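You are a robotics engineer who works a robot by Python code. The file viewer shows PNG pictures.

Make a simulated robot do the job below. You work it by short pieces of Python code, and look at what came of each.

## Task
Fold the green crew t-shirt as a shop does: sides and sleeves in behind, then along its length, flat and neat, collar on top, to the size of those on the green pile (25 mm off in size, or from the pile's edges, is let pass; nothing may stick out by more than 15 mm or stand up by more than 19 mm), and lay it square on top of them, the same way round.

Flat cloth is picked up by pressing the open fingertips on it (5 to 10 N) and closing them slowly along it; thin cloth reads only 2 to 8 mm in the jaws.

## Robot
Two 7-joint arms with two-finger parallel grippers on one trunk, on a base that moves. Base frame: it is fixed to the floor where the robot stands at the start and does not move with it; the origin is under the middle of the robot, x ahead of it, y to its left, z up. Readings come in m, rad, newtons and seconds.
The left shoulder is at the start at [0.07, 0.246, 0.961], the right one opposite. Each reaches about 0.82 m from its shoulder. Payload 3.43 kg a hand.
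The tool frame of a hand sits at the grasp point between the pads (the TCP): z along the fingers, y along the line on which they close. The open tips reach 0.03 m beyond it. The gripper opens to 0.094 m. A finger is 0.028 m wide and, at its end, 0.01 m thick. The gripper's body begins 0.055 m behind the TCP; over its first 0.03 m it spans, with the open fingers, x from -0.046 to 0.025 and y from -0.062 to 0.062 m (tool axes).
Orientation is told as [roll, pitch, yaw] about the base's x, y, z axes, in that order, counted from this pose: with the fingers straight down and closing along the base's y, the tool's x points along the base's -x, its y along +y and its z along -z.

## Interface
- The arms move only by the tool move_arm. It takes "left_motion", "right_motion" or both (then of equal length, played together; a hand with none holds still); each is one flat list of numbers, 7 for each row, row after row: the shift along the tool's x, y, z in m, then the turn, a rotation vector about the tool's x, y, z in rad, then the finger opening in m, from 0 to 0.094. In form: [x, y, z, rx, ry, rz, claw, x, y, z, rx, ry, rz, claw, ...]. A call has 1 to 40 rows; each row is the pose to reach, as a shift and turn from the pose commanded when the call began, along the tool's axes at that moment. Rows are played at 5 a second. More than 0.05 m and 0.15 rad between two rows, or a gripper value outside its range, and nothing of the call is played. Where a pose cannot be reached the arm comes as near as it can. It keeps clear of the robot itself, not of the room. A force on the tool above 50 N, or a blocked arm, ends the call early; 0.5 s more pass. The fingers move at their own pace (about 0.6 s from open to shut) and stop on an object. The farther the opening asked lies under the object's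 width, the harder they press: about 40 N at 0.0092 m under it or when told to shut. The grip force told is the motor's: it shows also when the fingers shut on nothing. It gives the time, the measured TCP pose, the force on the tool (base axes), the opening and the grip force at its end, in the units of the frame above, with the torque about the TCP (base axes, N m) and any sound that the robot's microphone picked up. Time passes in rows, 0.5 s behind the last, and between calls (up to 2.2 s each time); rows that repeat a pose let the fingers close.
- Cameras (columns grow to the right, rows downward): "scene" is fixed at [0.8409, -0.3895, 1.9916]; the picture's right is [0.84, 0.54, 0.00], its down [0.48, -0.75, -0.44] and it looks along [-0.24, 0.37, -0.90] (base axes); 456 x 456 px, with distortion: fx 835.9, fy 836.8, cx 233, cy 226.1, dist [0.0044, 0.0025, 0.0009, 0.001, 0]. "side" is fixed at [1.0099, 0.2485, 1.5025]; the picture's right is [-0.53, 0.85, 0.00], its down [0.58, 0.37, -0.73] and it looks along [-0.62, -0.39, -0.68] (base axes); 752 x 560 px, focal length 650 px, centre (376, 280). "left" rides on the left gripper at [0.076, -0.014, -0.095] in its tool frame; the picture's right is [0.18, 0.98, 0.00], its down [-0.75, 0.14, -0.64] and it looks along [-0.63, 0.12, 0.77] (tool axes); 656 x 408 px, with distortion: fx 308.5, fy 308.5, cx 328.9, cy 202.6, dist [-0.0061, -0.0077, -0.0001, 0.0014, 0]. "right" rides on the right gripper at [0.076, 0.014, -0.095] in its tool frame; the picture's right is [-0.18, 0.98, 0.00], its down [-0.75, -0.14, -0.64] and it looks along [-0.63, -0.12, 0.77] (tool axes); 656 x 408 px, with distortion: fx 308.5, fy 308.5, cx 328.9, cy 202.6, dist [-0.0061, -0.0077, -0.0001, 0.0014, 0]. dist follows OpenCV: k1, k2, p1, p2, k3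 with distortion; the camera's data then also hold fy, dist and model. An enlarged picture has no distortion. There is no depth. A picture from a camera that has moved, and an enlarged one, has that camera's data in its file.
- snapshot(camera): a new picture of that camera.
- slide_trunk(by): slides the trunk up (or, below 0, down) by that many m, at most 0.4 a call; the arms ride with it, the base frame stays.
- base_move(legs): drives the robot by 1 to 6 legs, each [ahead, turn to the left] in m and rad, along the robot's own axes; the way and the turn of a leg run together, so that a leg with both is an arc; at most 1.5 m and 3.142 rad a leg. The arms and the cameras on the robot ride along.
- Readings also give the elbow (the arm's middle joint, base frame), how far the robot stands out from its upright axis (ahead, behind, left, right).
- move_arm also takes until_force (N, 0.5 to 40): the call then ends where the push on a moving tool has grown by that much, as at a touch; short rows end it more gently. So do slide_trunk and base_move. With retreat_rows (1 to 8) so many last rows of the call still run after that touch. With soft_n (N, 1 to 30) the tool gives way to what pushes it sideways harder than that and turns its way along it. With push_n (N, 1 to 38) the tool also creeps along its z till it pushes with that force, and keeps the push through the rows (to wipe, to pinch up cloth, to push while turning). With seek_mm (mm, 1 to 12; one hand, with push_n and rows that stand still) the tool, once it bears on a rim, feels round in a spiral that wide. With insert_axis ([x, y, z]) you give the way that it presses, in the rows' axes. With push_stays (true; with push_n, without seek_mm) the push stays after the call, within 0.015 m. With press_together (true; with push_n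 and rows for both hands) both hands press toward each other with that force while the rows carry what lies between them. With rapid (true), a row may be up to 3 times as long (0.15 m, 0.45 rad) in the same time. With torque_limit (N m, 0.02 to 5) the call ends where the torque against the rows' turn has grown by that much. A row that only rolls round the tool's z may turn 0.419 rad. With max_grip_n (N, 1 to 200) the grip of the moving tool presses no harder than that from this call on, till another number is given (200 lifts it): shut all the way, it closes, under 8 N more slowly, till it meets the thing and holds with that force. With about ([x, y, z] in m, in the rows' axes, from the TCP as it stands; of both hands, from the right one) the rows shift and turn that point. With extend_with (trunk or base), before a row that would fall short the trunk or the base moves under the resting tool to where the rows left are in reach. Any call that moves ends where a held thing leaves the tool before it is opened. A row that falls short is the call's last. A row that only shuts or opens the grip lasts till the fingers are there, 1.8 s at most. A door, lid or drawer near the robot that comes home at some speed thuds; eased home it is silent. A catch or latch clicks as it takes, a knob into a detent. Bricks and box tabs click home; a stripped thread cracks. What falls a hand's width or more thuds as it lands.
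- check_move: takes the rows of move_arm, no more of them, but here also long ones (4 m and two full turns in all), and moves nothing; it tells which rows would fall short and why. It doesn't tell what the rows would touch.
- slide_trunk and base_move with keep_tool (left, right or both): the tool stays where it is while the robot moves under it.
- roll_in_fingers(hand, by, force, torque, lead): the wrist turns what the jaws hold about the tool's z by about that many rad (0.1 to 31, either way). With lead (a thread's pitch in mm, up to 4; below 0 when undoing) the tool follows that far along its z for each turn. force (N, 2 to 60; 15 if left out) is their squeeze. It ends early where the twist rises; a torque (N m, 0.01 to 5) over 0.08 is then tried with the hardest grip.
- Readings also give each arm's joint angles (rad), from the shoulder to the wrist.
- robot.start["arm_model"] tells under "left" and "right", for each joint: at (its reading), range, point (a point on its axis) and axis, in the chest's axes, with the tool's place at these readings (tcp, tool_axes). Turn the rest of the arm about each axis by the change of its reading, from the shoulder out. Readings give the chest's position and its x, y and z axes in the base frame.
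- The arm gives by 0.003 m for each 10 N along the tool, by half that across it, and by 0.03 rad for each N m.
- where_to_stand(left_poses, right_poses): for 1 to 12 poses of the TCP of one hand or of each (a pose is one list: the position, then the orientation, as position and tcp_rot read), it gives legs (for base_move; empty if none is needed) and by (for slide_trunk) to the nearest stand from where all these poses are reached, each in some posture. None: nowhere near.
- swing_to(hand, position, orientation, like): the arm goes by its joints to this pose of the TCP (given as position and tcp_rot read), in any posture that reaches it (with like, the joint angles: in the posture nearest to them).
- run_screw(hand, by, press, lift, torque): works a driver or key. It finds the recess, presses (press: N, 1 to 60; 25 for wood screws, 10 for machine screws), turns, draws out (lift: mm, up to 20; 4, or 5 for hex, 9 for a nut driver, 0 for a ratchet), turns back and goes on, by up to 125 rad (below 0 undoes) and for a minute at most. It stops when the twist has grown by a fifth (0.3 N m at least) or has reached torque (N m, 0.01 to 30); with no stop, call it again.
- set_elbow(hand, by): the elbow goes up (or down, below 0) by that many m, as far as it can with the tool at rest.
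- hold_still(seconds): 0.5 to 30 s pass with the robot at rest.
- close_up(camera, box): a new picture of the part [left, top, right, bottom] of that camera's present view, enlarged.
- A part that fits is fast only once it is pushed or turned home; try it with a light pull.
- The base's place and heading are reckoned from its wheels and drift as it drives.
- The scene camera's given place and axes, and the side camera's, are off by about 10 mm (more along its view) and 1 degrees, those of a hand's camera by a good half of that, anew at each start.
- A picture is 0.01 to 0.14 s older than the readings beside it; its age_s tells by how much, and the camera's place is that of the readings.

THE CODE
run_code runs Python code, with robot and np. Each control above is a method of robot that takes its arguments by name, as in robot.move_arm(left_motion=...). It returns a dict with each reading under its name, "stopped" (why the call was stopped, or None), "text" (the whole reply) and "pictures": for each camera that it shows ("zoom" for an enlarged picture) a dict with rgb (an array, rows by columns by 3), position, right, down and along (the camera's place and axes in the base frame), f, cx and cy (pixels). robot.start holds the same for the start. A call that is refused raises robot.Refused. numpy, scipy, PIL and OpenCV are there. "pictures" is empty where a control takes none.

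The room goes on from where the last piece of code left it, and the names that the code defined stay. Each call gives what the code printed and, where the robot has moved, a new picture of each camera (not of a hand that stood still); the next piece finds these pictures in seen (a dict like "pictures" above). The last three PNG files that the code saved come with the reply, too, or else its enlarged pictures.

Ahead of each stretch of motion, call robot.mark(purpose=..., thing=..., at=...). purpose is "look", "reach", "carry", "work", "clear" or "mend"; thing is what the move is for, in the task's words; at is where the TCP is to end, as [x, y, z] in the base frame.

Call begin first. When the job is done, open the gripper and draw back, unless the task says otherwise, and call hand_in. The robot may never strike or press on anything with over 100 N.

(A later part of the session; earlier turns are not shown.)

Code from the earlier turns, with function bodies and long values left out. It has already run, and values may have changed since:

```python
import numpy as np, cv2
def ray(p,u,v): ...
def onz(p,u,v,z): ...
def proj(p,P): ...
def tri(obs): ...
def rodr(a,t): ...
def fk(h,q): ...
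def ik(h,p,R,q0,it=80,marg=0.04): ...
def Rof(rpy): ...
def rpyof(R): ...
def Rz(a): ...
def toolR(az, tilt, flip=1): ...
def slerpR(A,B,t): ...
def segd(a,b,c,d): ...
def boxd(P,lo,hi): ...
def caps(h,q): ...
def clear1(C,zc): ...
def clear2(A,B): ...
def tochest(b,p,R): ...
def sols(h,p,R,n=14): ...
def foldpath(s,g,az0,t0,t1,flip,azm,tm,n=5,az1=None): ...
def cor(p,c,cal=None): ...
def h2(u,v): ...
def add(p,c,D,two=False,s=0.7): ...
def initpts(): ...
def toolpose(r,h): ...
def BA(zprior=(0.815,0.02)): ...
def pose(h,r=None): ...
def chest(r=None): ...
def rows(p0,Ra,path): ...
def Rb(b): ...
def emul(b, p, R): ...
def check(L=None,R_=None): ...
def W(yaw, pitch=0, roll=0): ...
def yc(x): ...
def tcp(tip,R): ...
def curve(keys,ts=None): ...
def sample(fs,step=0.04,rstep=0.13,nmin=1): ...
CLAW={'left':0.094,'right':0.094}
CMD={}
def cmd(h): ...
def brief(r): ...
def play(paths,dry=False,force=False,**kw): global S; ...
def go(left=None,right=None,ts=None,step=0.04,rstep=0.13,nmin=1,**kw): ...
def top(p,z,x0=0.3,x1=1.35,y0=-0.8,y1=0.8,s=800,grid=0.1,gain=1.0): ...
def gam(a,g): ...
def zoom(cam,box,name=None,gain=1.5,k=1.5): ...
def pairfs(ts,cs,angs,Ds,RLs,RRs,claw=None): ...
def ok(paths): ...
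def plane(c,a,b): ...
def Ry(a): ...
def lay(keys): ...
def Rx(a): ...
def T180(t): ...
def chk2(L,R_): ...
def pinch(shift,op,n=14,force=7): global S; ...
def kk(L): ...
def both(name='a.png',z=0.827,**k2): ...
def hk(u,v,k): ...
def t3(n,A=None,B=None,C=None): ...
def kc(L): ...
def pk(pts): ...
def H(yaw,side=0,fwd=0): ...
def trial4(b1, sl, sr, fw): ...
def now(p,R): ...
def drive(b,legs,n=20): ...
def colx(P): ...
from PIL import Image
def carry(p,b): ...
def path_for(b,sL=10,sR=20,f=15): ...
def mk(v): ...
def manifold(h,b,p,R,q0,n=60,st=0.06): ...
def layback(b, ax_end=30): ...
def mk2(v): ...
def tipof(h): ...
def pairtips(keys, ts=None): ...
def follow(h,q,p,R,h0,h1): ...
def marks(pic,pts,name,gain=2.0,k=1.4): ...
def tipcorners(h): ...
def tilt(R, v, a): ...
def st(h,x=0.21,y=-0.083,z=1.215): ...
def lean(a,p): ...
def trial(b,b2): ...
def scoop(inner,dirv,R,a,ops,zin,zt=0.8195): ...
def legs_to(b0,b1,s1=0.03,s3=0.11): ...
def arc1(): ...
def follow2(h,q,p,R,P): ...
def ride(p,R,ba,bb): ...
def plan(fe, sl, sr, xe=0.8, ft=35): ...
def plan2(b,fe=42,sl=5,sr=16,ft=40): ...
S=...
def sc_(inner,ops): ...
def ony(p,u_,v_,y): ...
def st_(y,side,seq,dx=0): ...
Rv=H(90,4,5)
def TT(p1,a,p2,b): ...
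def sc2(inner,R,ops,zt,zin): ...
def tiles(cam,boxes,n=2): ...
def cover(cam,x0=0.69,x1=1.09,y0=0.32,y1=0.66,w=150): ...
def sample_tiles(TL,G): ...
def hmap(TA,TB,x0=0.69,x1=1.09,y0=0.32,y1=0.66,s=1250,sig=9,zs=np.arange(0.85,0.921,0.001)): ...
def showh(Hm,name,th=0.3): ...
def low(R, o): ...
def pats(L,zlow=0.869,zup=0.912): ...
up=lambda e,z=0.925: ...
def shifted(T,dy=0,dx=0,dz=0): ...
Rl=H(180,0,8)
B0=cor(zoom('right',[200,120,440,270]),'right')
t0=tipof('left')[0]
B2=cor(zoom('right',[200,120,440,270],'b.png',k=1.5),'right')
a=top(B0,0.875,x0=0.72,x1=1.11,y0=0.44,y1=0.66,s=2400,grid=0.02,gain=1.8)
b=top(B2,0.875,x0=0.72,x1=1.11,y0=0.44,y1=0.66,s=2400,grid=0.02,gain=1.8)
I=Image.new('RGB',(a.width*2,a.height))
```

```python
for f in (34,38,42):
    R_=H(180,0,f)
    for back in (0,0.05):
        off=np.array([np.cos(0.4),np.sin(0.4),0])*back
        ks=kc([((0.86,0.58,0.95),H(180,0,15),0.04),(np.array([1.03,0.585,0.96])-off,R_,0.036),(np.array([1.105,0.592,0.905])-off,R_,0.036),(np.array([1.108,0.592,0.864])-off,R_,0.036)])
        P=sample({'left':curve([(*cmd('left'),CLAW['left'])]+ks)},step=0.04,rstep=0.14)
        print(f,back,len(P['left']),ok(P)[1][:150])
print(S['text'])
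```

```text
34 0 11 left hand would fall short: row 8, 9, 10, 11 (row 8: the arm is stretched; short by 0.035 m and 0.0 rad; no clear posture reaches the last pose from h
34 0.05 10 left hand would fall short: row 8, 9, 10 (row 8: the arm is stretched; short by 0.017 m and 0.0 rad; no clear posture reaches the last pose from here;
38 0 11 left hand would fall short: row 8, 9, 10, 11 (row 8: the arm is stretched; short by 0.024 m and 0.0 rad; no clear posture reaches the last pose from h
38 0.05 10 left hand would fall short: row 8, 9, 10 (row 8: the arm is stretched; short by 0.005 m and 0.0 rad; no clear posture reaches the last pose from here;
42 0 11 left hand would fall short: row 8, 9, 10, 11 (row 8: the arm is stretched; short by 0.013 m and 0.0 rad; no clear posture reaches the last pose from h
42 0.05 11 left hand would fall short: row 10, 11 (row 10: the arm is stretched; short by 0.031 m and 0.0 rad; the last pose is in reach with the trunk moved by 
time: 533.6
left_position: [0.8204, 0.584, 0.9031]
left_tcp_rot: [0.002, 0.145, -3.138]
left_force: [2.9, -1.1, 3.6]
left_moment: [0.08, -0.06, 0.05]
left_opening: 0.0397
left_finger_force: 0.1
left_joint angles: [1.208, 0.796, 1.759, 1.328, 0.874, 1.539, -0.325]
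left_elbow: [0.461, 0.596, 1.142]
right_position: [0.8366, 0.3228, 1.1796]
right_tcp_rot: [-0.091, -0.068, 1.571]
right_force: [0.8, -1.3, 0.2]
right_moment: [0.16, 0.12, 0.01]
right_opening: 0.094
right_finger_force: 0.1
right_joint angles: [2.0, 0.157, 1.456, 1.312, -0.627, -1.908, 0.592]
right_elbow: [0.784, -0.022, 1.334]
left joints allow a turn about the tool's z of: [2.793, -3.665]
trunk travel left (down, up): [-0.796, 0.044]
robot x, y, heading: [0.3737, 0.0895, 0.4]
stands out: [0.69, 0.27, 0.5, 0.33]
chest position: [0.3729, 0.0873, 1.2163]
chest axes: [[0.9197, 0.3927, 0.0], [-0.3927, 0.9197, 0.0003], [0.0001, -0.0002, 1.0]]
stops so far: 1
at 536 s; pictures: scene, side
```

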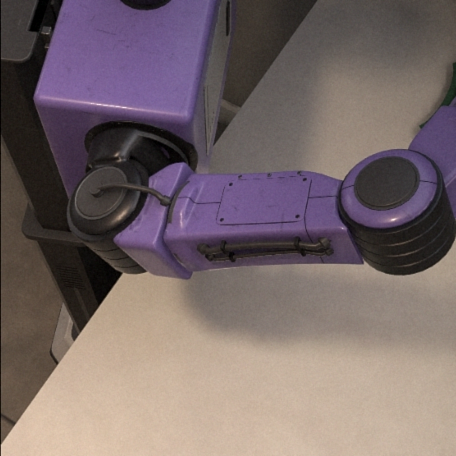

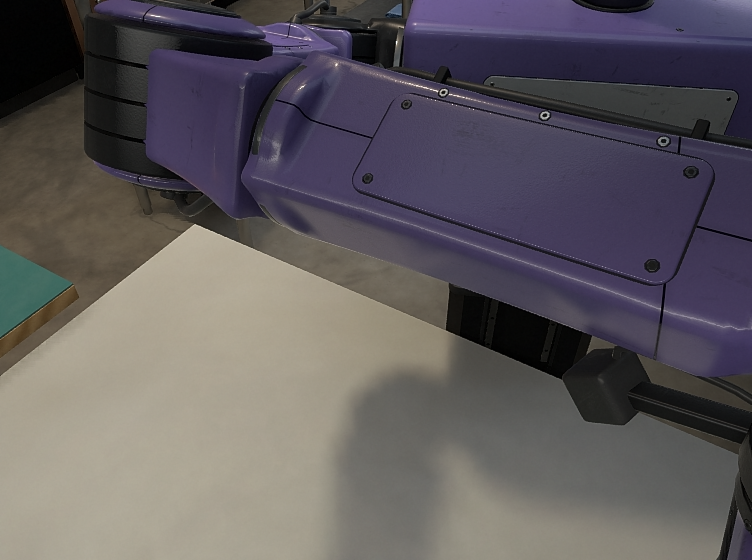

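```python
Rp=H(90,4,0);t0=tipof('left')[0]
robot.mark(purpose='reach',thing='hump at the right shoulder of the green t-shirt',at=tcp((0.812,0.379,0.874),Rp).round(3).tolist())
go(left=kc([(t0+[0.004,0,0.02],Rl,0.04),((0.86,0.585,0.94),H(180,0,16),0.04),((0.93,0.58,0.965),H(180,0,30),0.035)]),
   right=kc([((0.834,0.336,1.09),H(90,4,4),0.08),((0.82,0.362,0.98),H(90,4,1),0.05),((0.812,0.376,0.902),Rp,0.036)]),ts=[0,0.25,0.65,1])
robot.mark(purpose='work',thing='hump at the right shoulder of the green t-shirt',at=tcp((0.812,0.379,0.872),Rp).round(3).tolist())
go(right=kc([((0.812,0.380,0.868),Rp,0.036)]),step=0.008,until_force=4)
print(tipof('right')[0])
L1=cor(zoom('left',[60,0,560,314],'a.png',k=1.5),'left')
```

```text
8 rows
t 539.6 stopped None
left [0.914, 0.5796, 0.9878] [ -0.3  29.6 179.6] F [0.0, -1.4, -0.4] open 0.0365 0.2 elb [0.484, 0.586, 1.149] q [1.25, 0.712, 1.901, 1.265, 0.888, 1.286, -0.246]
right [0.8126, 0.3738, 0.9319] [-0.3 -3.6 90.1] F [-0.2, -1.3, -1.1] open 0.0348 0.0 elb [0.784, 0.036, 1.2] q [1.545, -0.03, 1.314, 1.15, -1.059, -1.501, 0.443]
base [0.3737, 0.0895, 0.4] chest [0.3729, 0.0878, 1.2152] []
6 rows
t 541.9 stopped stopped in row 6 (right hand): the force on the tool changed by as much as was asked; the commanded pose now lies on the row's line, as far along as the tool got
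left [0.9134, 0.5805, 0.9876] [ -0.3  29.6 179.6] F [0.4, -1.8, -0.8] open 0.0365 0.0 elb [0.484, 0.586, 1.149] q [1.25, 0.714, 1.901, 1.265, 0.888, 1.285, -0.248]
right [0.8119, 0.3773, 0.9016] [-0.3 -3.6 90.2] F [0.3, -0.7, 2.6] open 0.0348 0.1 elb [0.778, 0.045, 1.186] q [1.497, -0.066, 1.274, 1.087, -1.091, -1.44, 0.401]
base [0.3737, 0.0895, 0.4] chest [0.3727, 0.0877, 1.2152] []
[0.81204395 0.3791892  0.87165989]
at 542 s; pictures: scene, right, left, side, a.png
```

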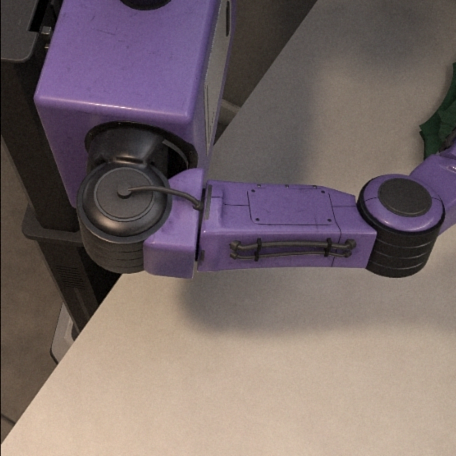

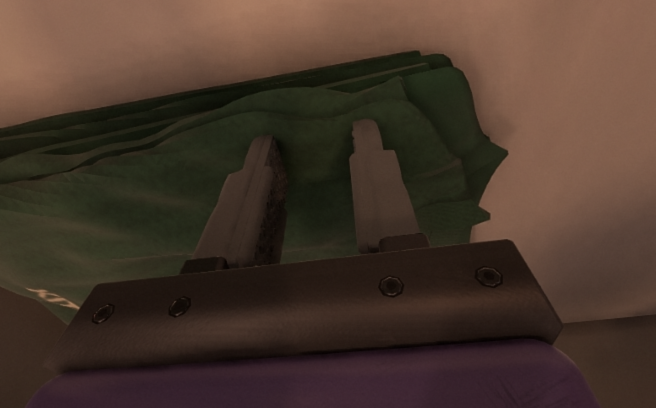

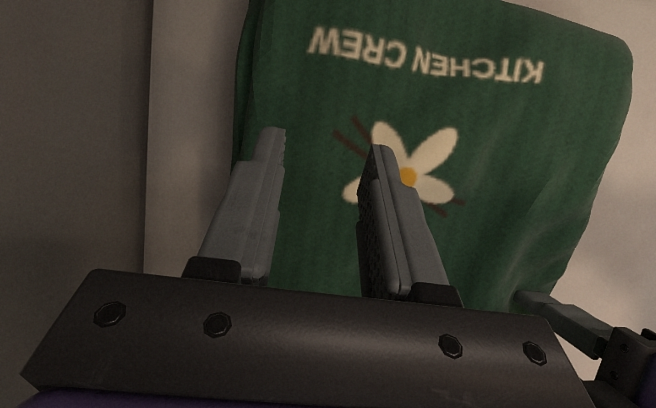

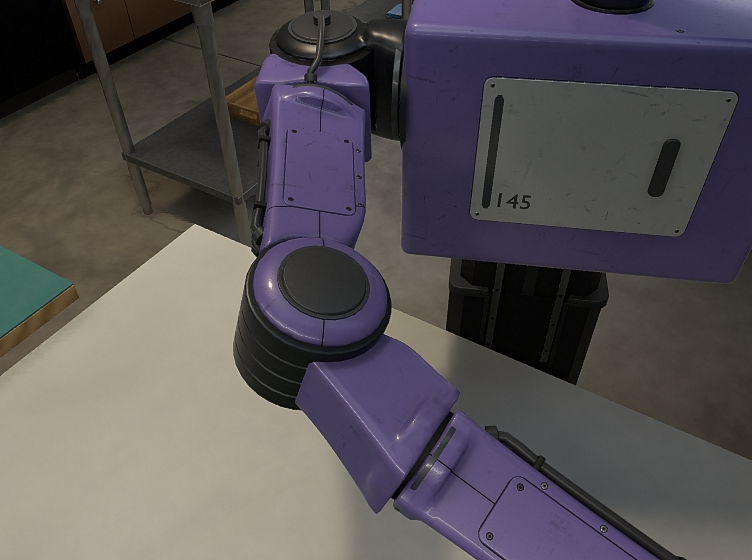

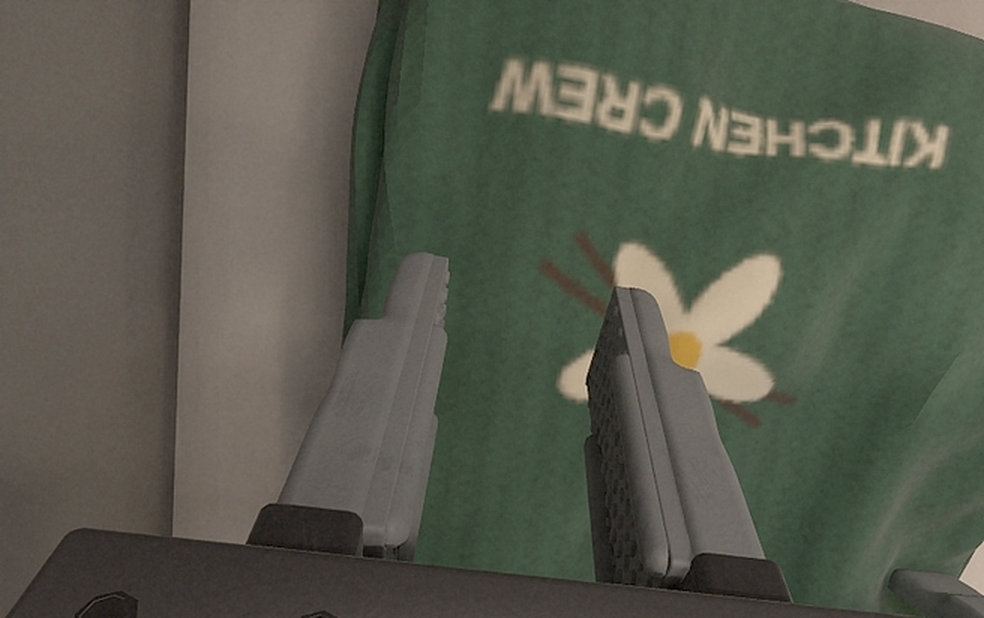

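```python
L1=cor(robot.snapshot(camera='left')['pictures']['left'],'left');print(L1['position'])
top(L1,0.868,x0=0.78,x1=1.10,y0=0.30,y1=0.72,s=2800,grid=0.02,gain=1.8).save('t.png')
zoom('left',[170,0,400,190],'a.png',gain=1.9,k=1.5);
```

```text
[0.93961692 0.58952492 1.10696298]
at 542 s; pictures: t.png, a.png
```

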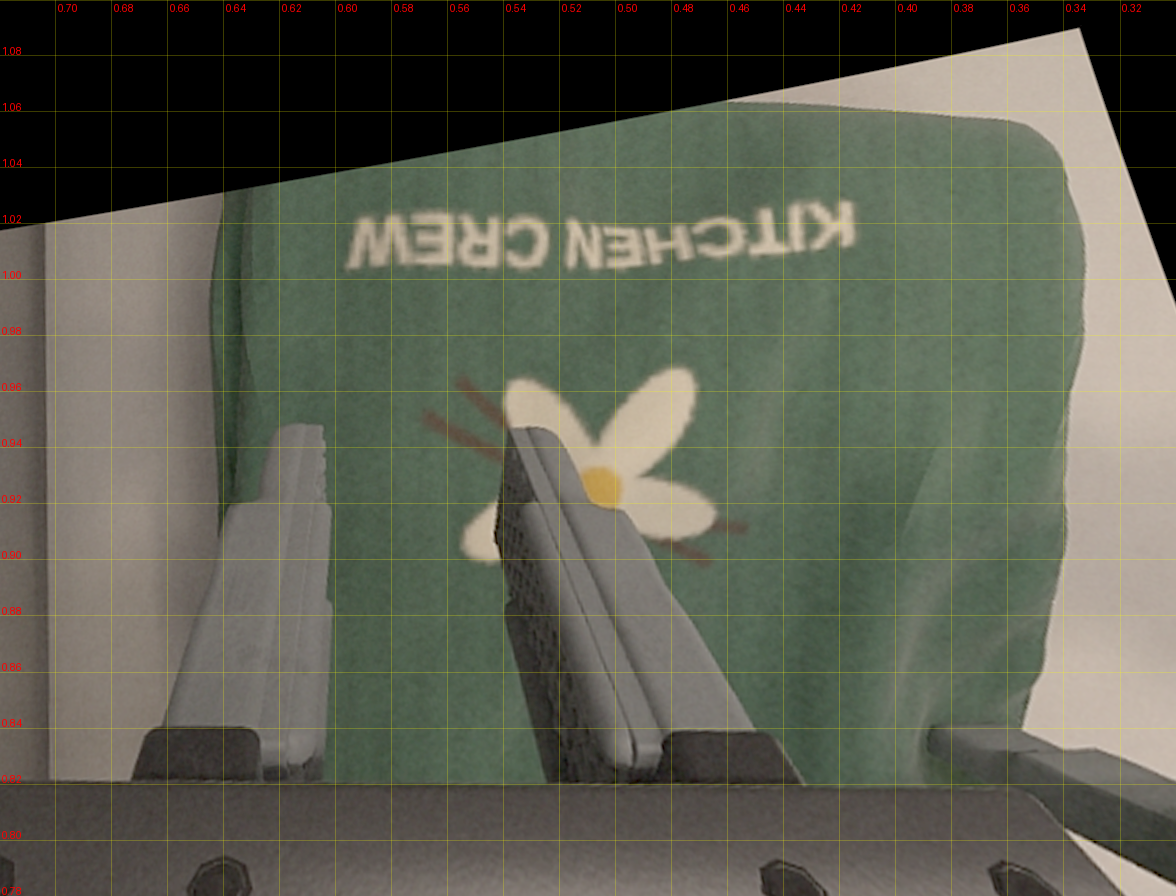

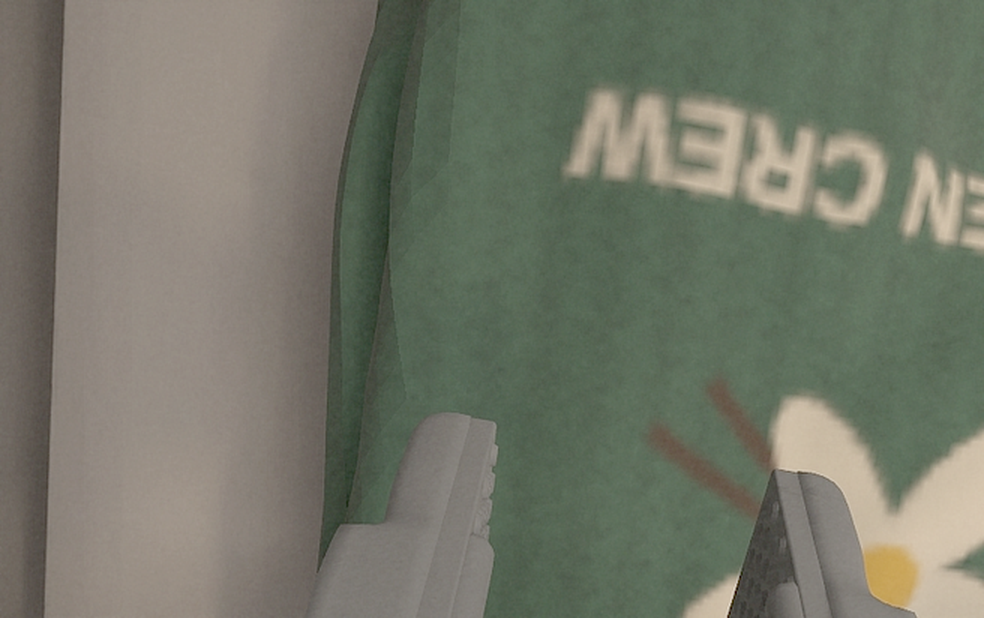

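```python
robot.mark(purpose='clear',thing='green t-shirt',at=tcp((0.86,0.32,1.14),Rv).round(3).tolist())
go(right=kc([((0.812,0.378,0.92),Rp,0.036),((0.83,0.35,1.04),H(90,4,2),0.07),((0.86,0.32,1.14),Rv,0.094)]),ts=[0,0.2,0.62,1])
VC=cor(zoom('right',[130,0,530,270],'b.png',k=2),'right')
top(VC,0.875,x0=0.66,x1=1.12,y0=0.28,y1=0.70,s=2200,grid=0.05,gain=1.8).save('t.png')
```

```text
9 rows
t 544.2 stopped None
left [0.9135, 0.5806, 0.9877] [ -0.3  29.6 179.6] F [0.2, -1.2, -0.6] open 0.0365 0.1 elb [0.484, 0.586, 1.149] q [1.25, 0.714, 1.901, 1.265, 0.888, 1.286, -0.248]
right [0.8578, 0.3167, 1.1694] [-4.7 -4.3 89.9] F [-0.2, -0.6, -0.7] open 0.0937 0.0 elb [0.789, -0.028, 1.326] q [1.977, 0.182, 1.442, 1.286, -0.646, -1.887, 0.531]
base [0.3737, 0.0894, 0.4] chest [0.3728, 0.0879, 1.2147] []
at 544 s; pictures: scene, right, side, b.png, t.png
```

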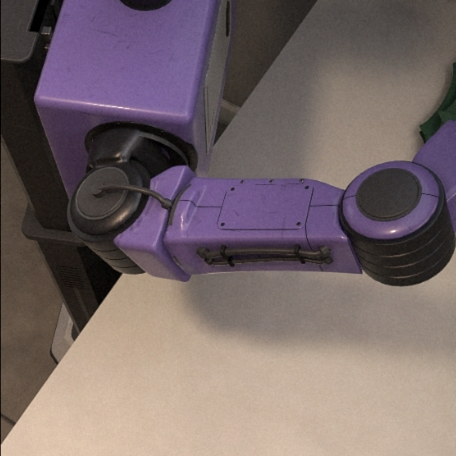

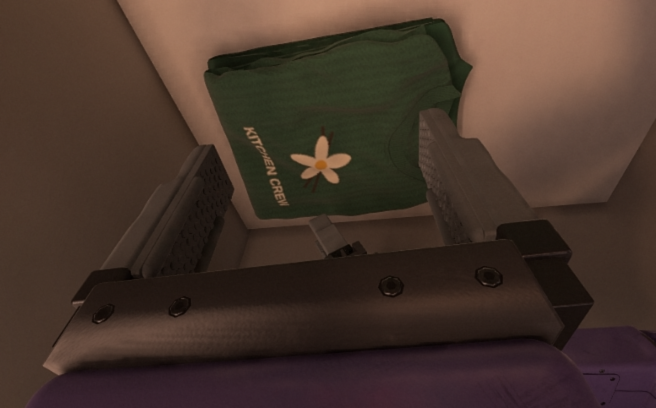

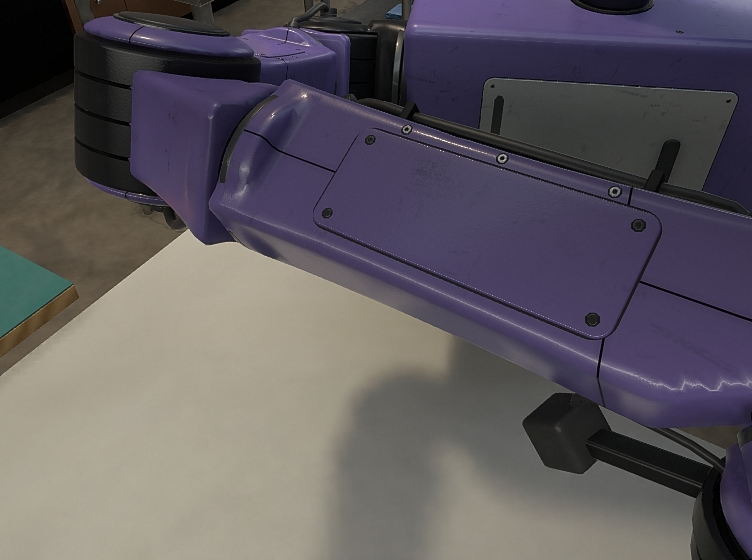

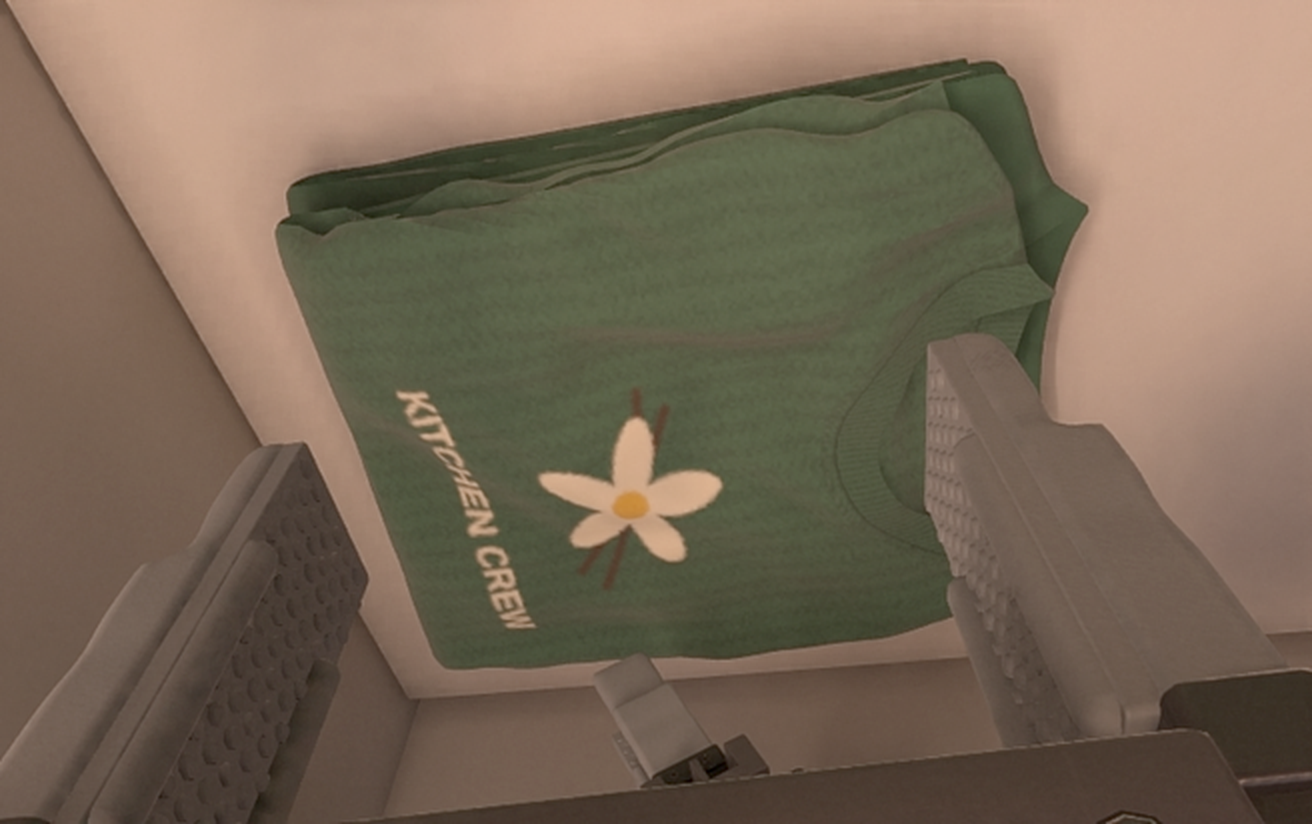

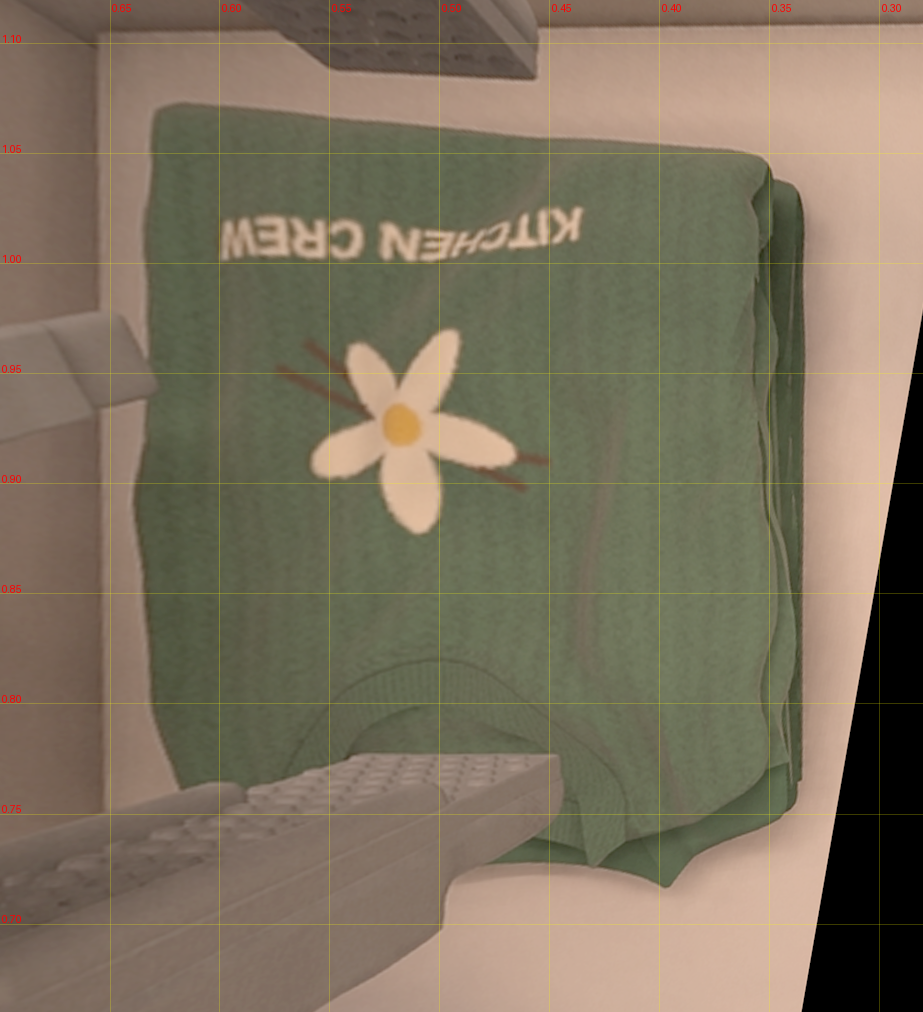

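```python
robot.mark(purpose='reach',thing='far left corner of the folded green t-shirt',at=tcp((1.104,0.597,0.864),H(180,0,38)).round(3).tolist())
S=robot.base_move(legs=[[0.04,-0.34]],keep_tool='both');CMD.clear();brief(S)
Rn=H(180,0,38)
ks=kc([((1.04,0.59,0.955),H(180,0,36),0.035),((1.098,0.597,0.91),Rn,0.035),((1.104,0.597,0.864),Rn,0.035)])
print(ok(sample({'left':curve([(*cmd('left'),CLAW['left'])]+ks)})))
VD=cor(zoom('right',[130,0,530,270]),'right')
top(VD,0.875,x0=0.66,x1=1.12,y0=0.28,y1=0.70,s=2200,grid=0.05,gain=1.8).save('t.png')
```

```text
t 548.0 stopped None
left [0.9166, 0.5791, 0.9876] [ -0.2  29.5 179.5] F [-0.1, -1.6, -0.9] open 0.0365 0.1 elb [0.495, 0.636, 1.201] q [1.075, 1.508, 1.915, 1.831, 1.049, 1.098, 0.017]
right [0.8599, 0.3154, 1.1689] [-5.  -4.1 89.5] F [0.1, -0.6, -0.5] open 0.0937 0.0 elb [0.737, -0.014, 1.315] q [1.96, -0.309, 1.541, 0.946, -0.632, -1.92, 0.386]
base [0.4151, 0.0976, 0.061] chest [0.4124, 0.0972, 1.2143] []
(True, 'every row is in reach')
at 548 s; pictures: scene, left, side, t.png
```

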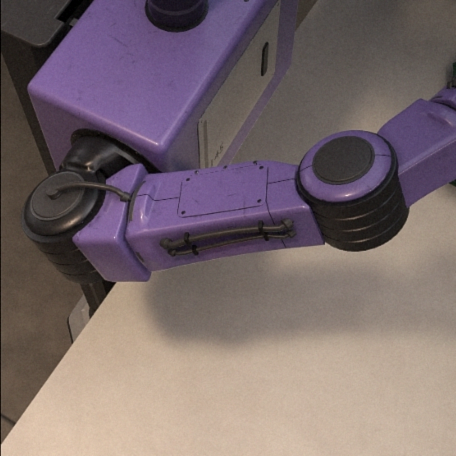

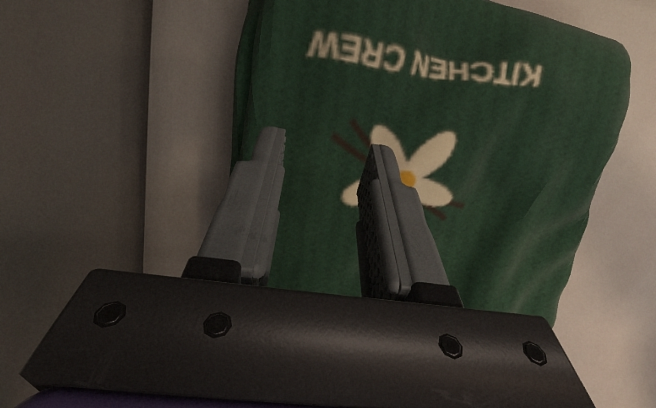

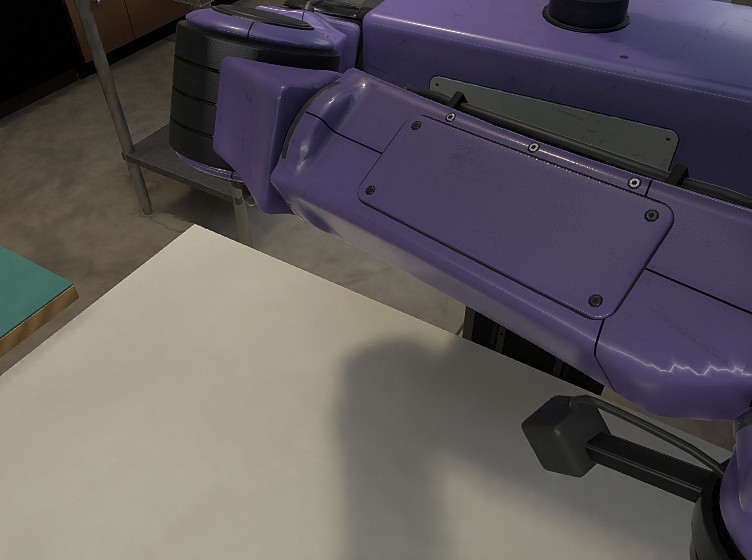

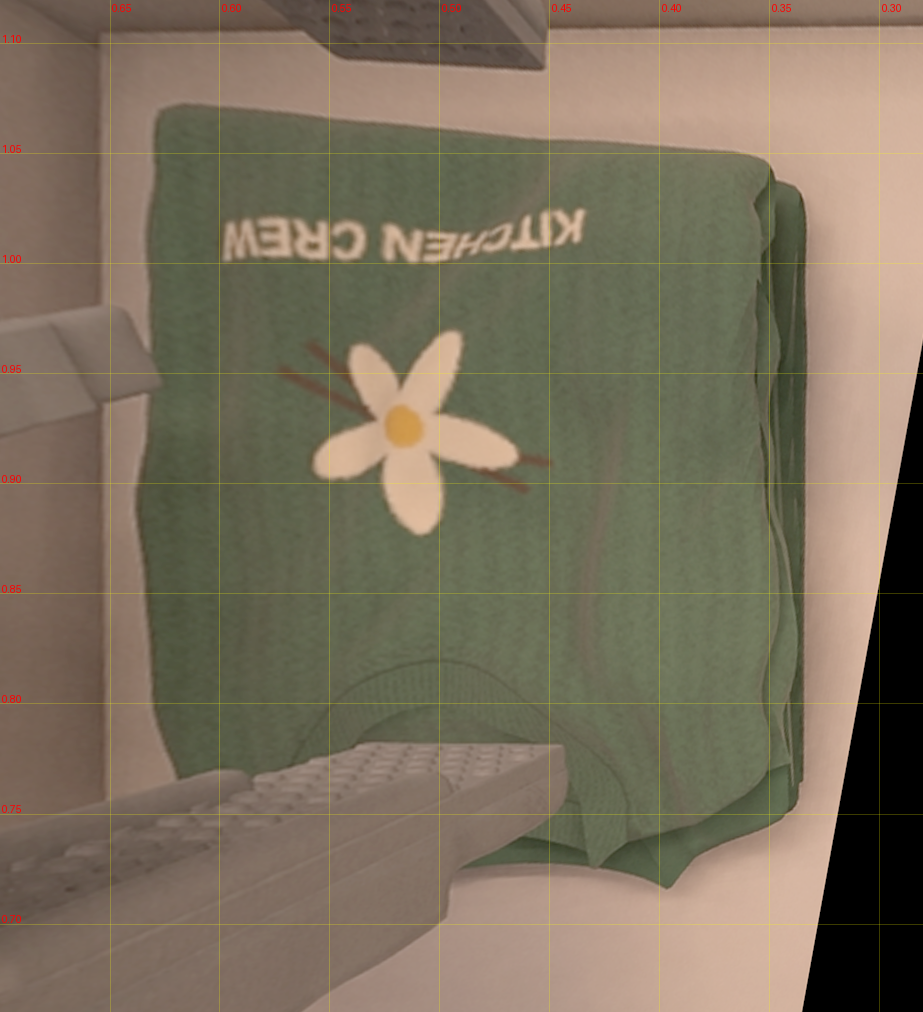

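```python
go(left=kc([((1.03,0.59,0.945),H(180,0,36),0.035),((1.088,0.597,0.908),Rn,0.035)]),ts=[0,0.6,1])
L2=cor(robot.snapshot(camera='left')['pictures']['left'],'left');print(L2['position'])
top(L2,0.87,x0=0.96,x1=1.17,y0=0.33,y1=0.72,s=3000,grid=0.02,gain=1.8).save('t.png')
zoom('right',[150,120,400,277],'b.png',k=1.5);
```

```text
6 rows
t 549.8 stopped None
left [1.0688, 0.597, 0.9314] [  0.  38. 180.] F [-0.2, -1.2, -0.4] open 0.0365 0.1 elb [0.622, 0.582, 1.14] q [1.094, 0.983, 1.927, 1.115, 1.089, 0.878, -0.169]
right [0.8597, 0.3155, 1.1688] [-5.  -4.1 89.5] F [0.0, -0.3, -1.3] open 0.0937 0.0 elb [0.737, -0.014, 1.315] q [1.958, -0.309, 1.541, 0.948, -0.632, -1.918, 0.386]
base [0.4151, 0.0976, 0.063] chest [0.4123, 0.0971, 1.2147] []
[1.07727497 0.60654928 1.05298035]
at 550 s; pictures: scene, left, side, t.png, b.png
```

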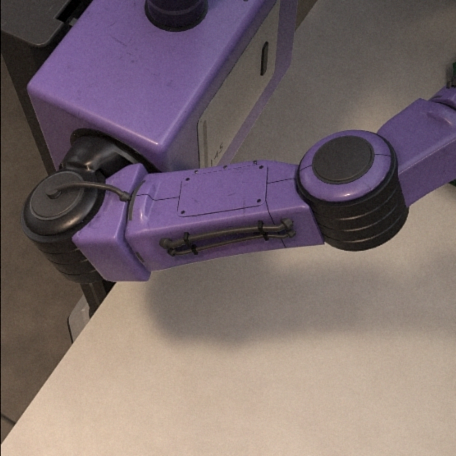

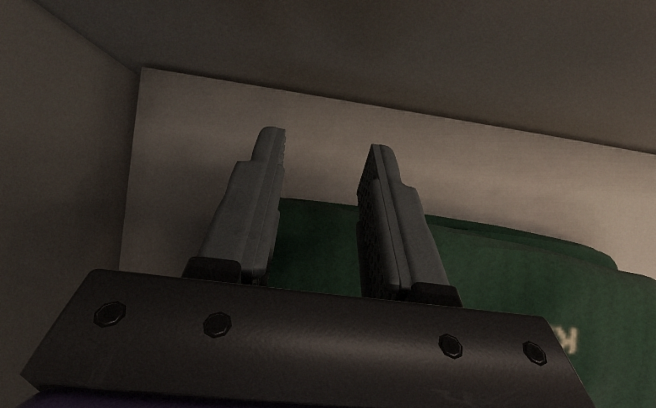

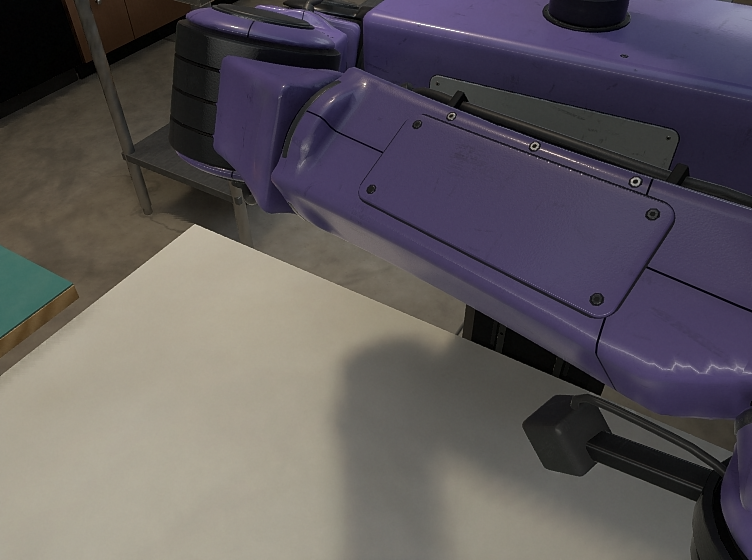

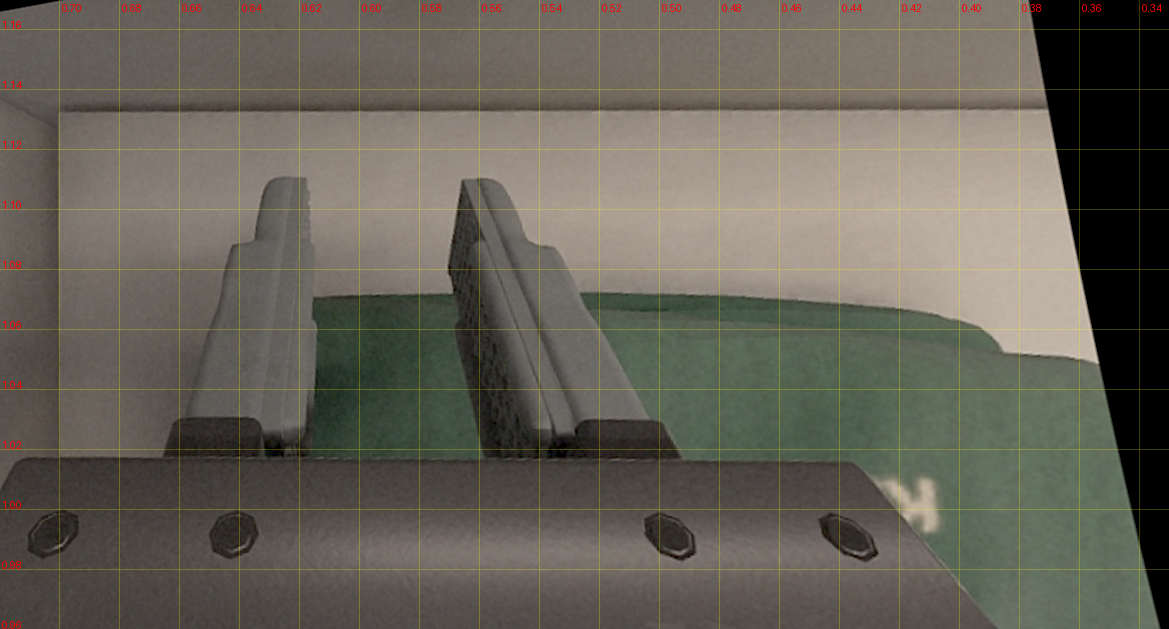

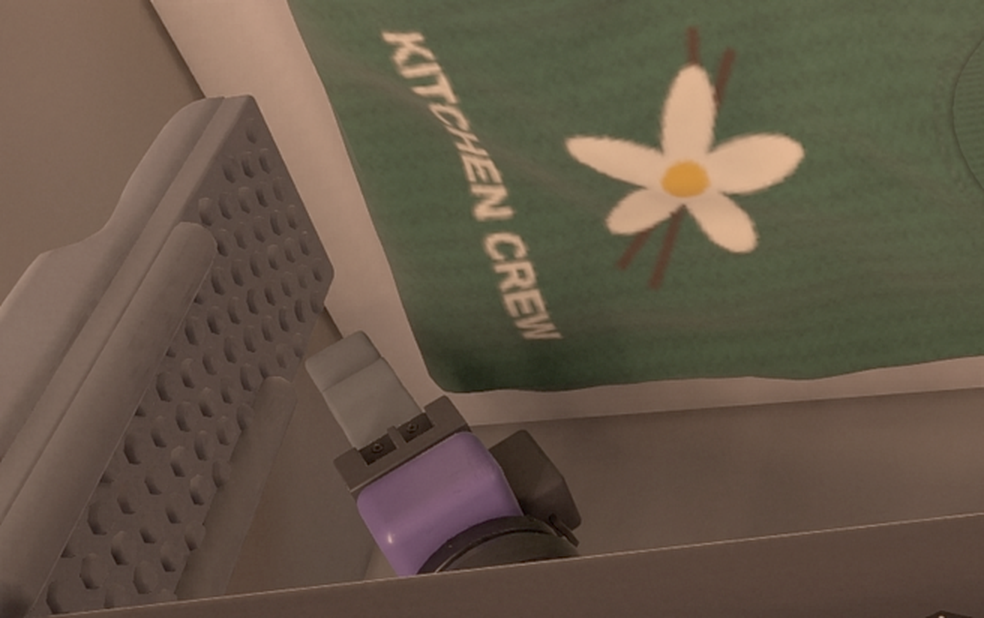

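```python
Z1=cor(zoom('left',[410,190,656,345],'a.png',gain=2.2,k=2),'left')
Z2=cor(zoom('left',[250,160,450,285],'b.png',gain=2.2,k=2),'left')
```

```text
at 550 s; pictures: a.png, b.png
```

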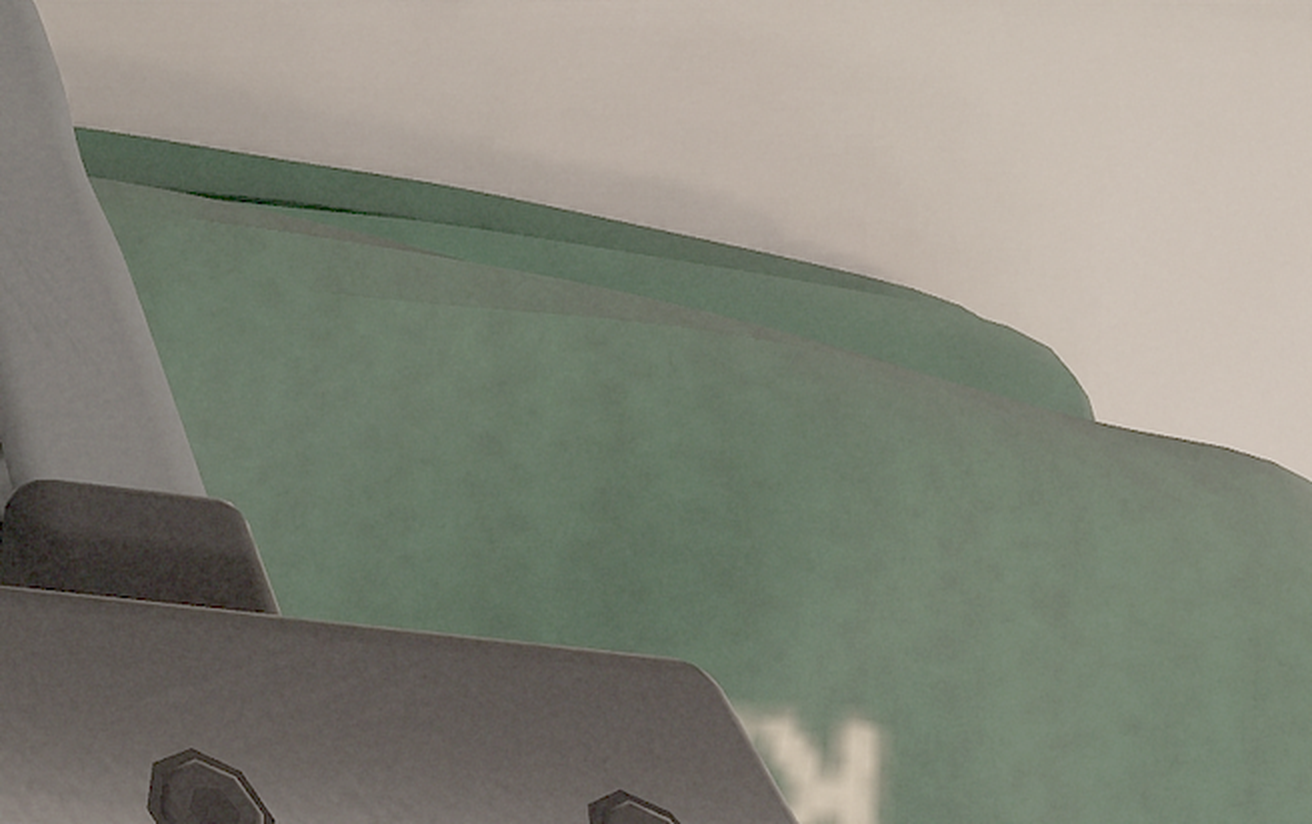

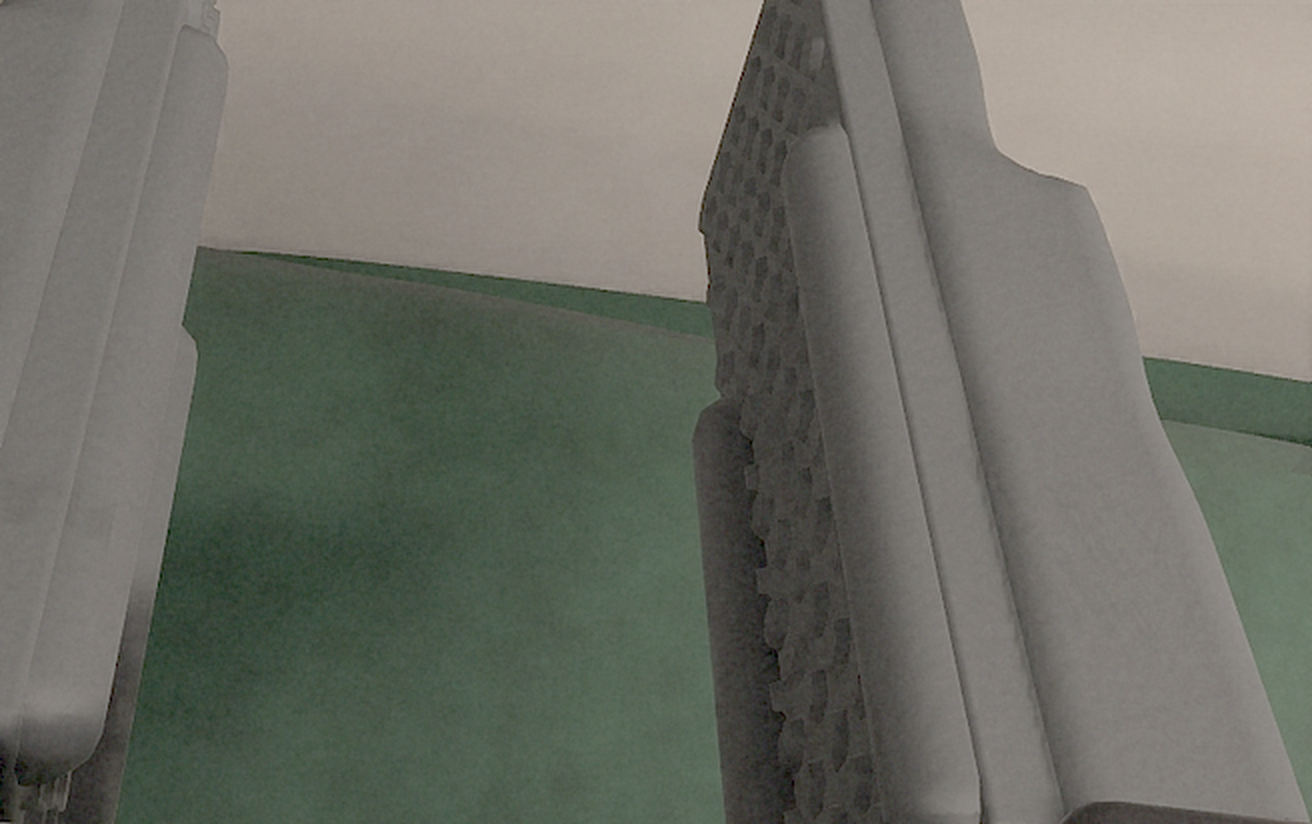

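```python
C0=cor(zoom('right',[150,120,400,277]),'right')
go(left=kc([((1.097,0.6,0.893),Rn,0.035),((1.098,0.601,0.8725),Rn,0.035)]),step=0.015)
robot.mark(purpose='work',thing='far left corner of the folded green t-shirt',at=tcp((1.071,0.601,0.8725),Rn).round(3).tolist())
go(left=kc([((1.071,0.601,0.8725),Rn,0.035)]),step=0.008,until_force=4)
zoom('right',[150,120,400,277],'b.png',k=1.5)
robot.mark(purpose='clear',thing='green t-shirt',at=tcp((1.075,0.598,0.935),Rn).round(3).tolist())
go(left=kc([((1.089,0.601,0.884),Rn,0.035),((1.088,0.6,0.908),Rn,0.035),((1.075,0.598,0.935),Rn,0.035)]),step=0.02)
C1=cor(zoom('right',[150,120,400,277]),'right')
L3=cor(robot.snapshot(camera='left')['pictures']['left'],'left')
top(L3,0.87,x0=0.96,x1=1.17,y0=0.33,y1=0.72,s=3000,grid=0.02,gain=1.8).save('a.png')
a=top(C0,0.875,x0=0.85,x1=1.11,y0=0.44,y1=0.66,s=2400,grid=0.02,gain=1.8);b=top(C1,0.875,x0=0.85,x1=1.11,y0=0.44,y1=0.66,s=2400,grid=0.02,gain=1.8)
I=Image.new('RGB',(a.width*2,a.height));I.paste(a,(0,0));I.paste(b,(a.width,0));I.save('t.png')
```

```text
3 rows
t 550.9 stopped None
left [1.0793, 0.6011, 0.8961] [ 1.00e-01  3.79e+01 -1.80e+02] F [-0.4, -0.7, -1.0] open 0.0365 0.1 elb [0.638, 0.565, 1.125] q [1.063, 0.89, 1.93, 0.958, 1.154, 0.806, -0.246]
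right [0.8599, 0.3155, 1.1687] [-5.  -4.1 89.5] F [0.4, -0.6, -0.7] open 0.0937 0.0 elb [0.737, -0.014, 1.315] q [1.958, -0.309, 1.541, 0.948, -0.632, -1.918, 0.386]
base [0.4151, 0.0976, 0.061] chest [0.4126, 0.0972, 1.2147] []
5 rows
t 552.8 stopped None
left [1.0524, 0.6005, 0.8963] [  0.  38. 180.] F [0.3, -1.5, -0.4] open 0.0336 0.0 elb [0.61, 0.586, 1.13] q [1.021, 1.007, 1.916, 1.138, 1.115, 0.782, -0.134]
right [0.8598, 0.3154, 1.1687] [-5.  -4.1 89.5] F [0.3, -0.5, -0.8] open 0.0937 0.0 elb [0.737, -0.014, 1.315] q [1.958, -0.309, 1.541, 0.948, -0.632, -1.918, 0.386]
base [0.4151, 0.0976, 0.061] chest [0.4124, 0.0971, 1.2147] []
5 rows
t 554.4 stopped None
left [1.0561, 0.5981, 0.9585] [-1.0e-01  3.8e+01  1.8e+02] F [0.0, -0.9, -0.9] open 0.0336 0.1 elb [0.606, 0.595, 1.154] q [1.14, 1.065, 1.894, 1.229, 1.084, 0.918, -0.129]
right [0.8597, 0.3154, 1.1687] [-5.  -4.1 89.5] F [-0.1, -0.9, -1.0] open 0.0937 0.1 elb [0.737, -0.014, 1.315] q [1.958, -0.309, 1.541, 0.948, -0.632, -1.918, 0.386]
base [0.4151, 0.0976, 0.063] chest [0.4124, 0.097, 1.2147] []
at 554 s; pictures: scene, left, side, b.png, a.png, t.png
```

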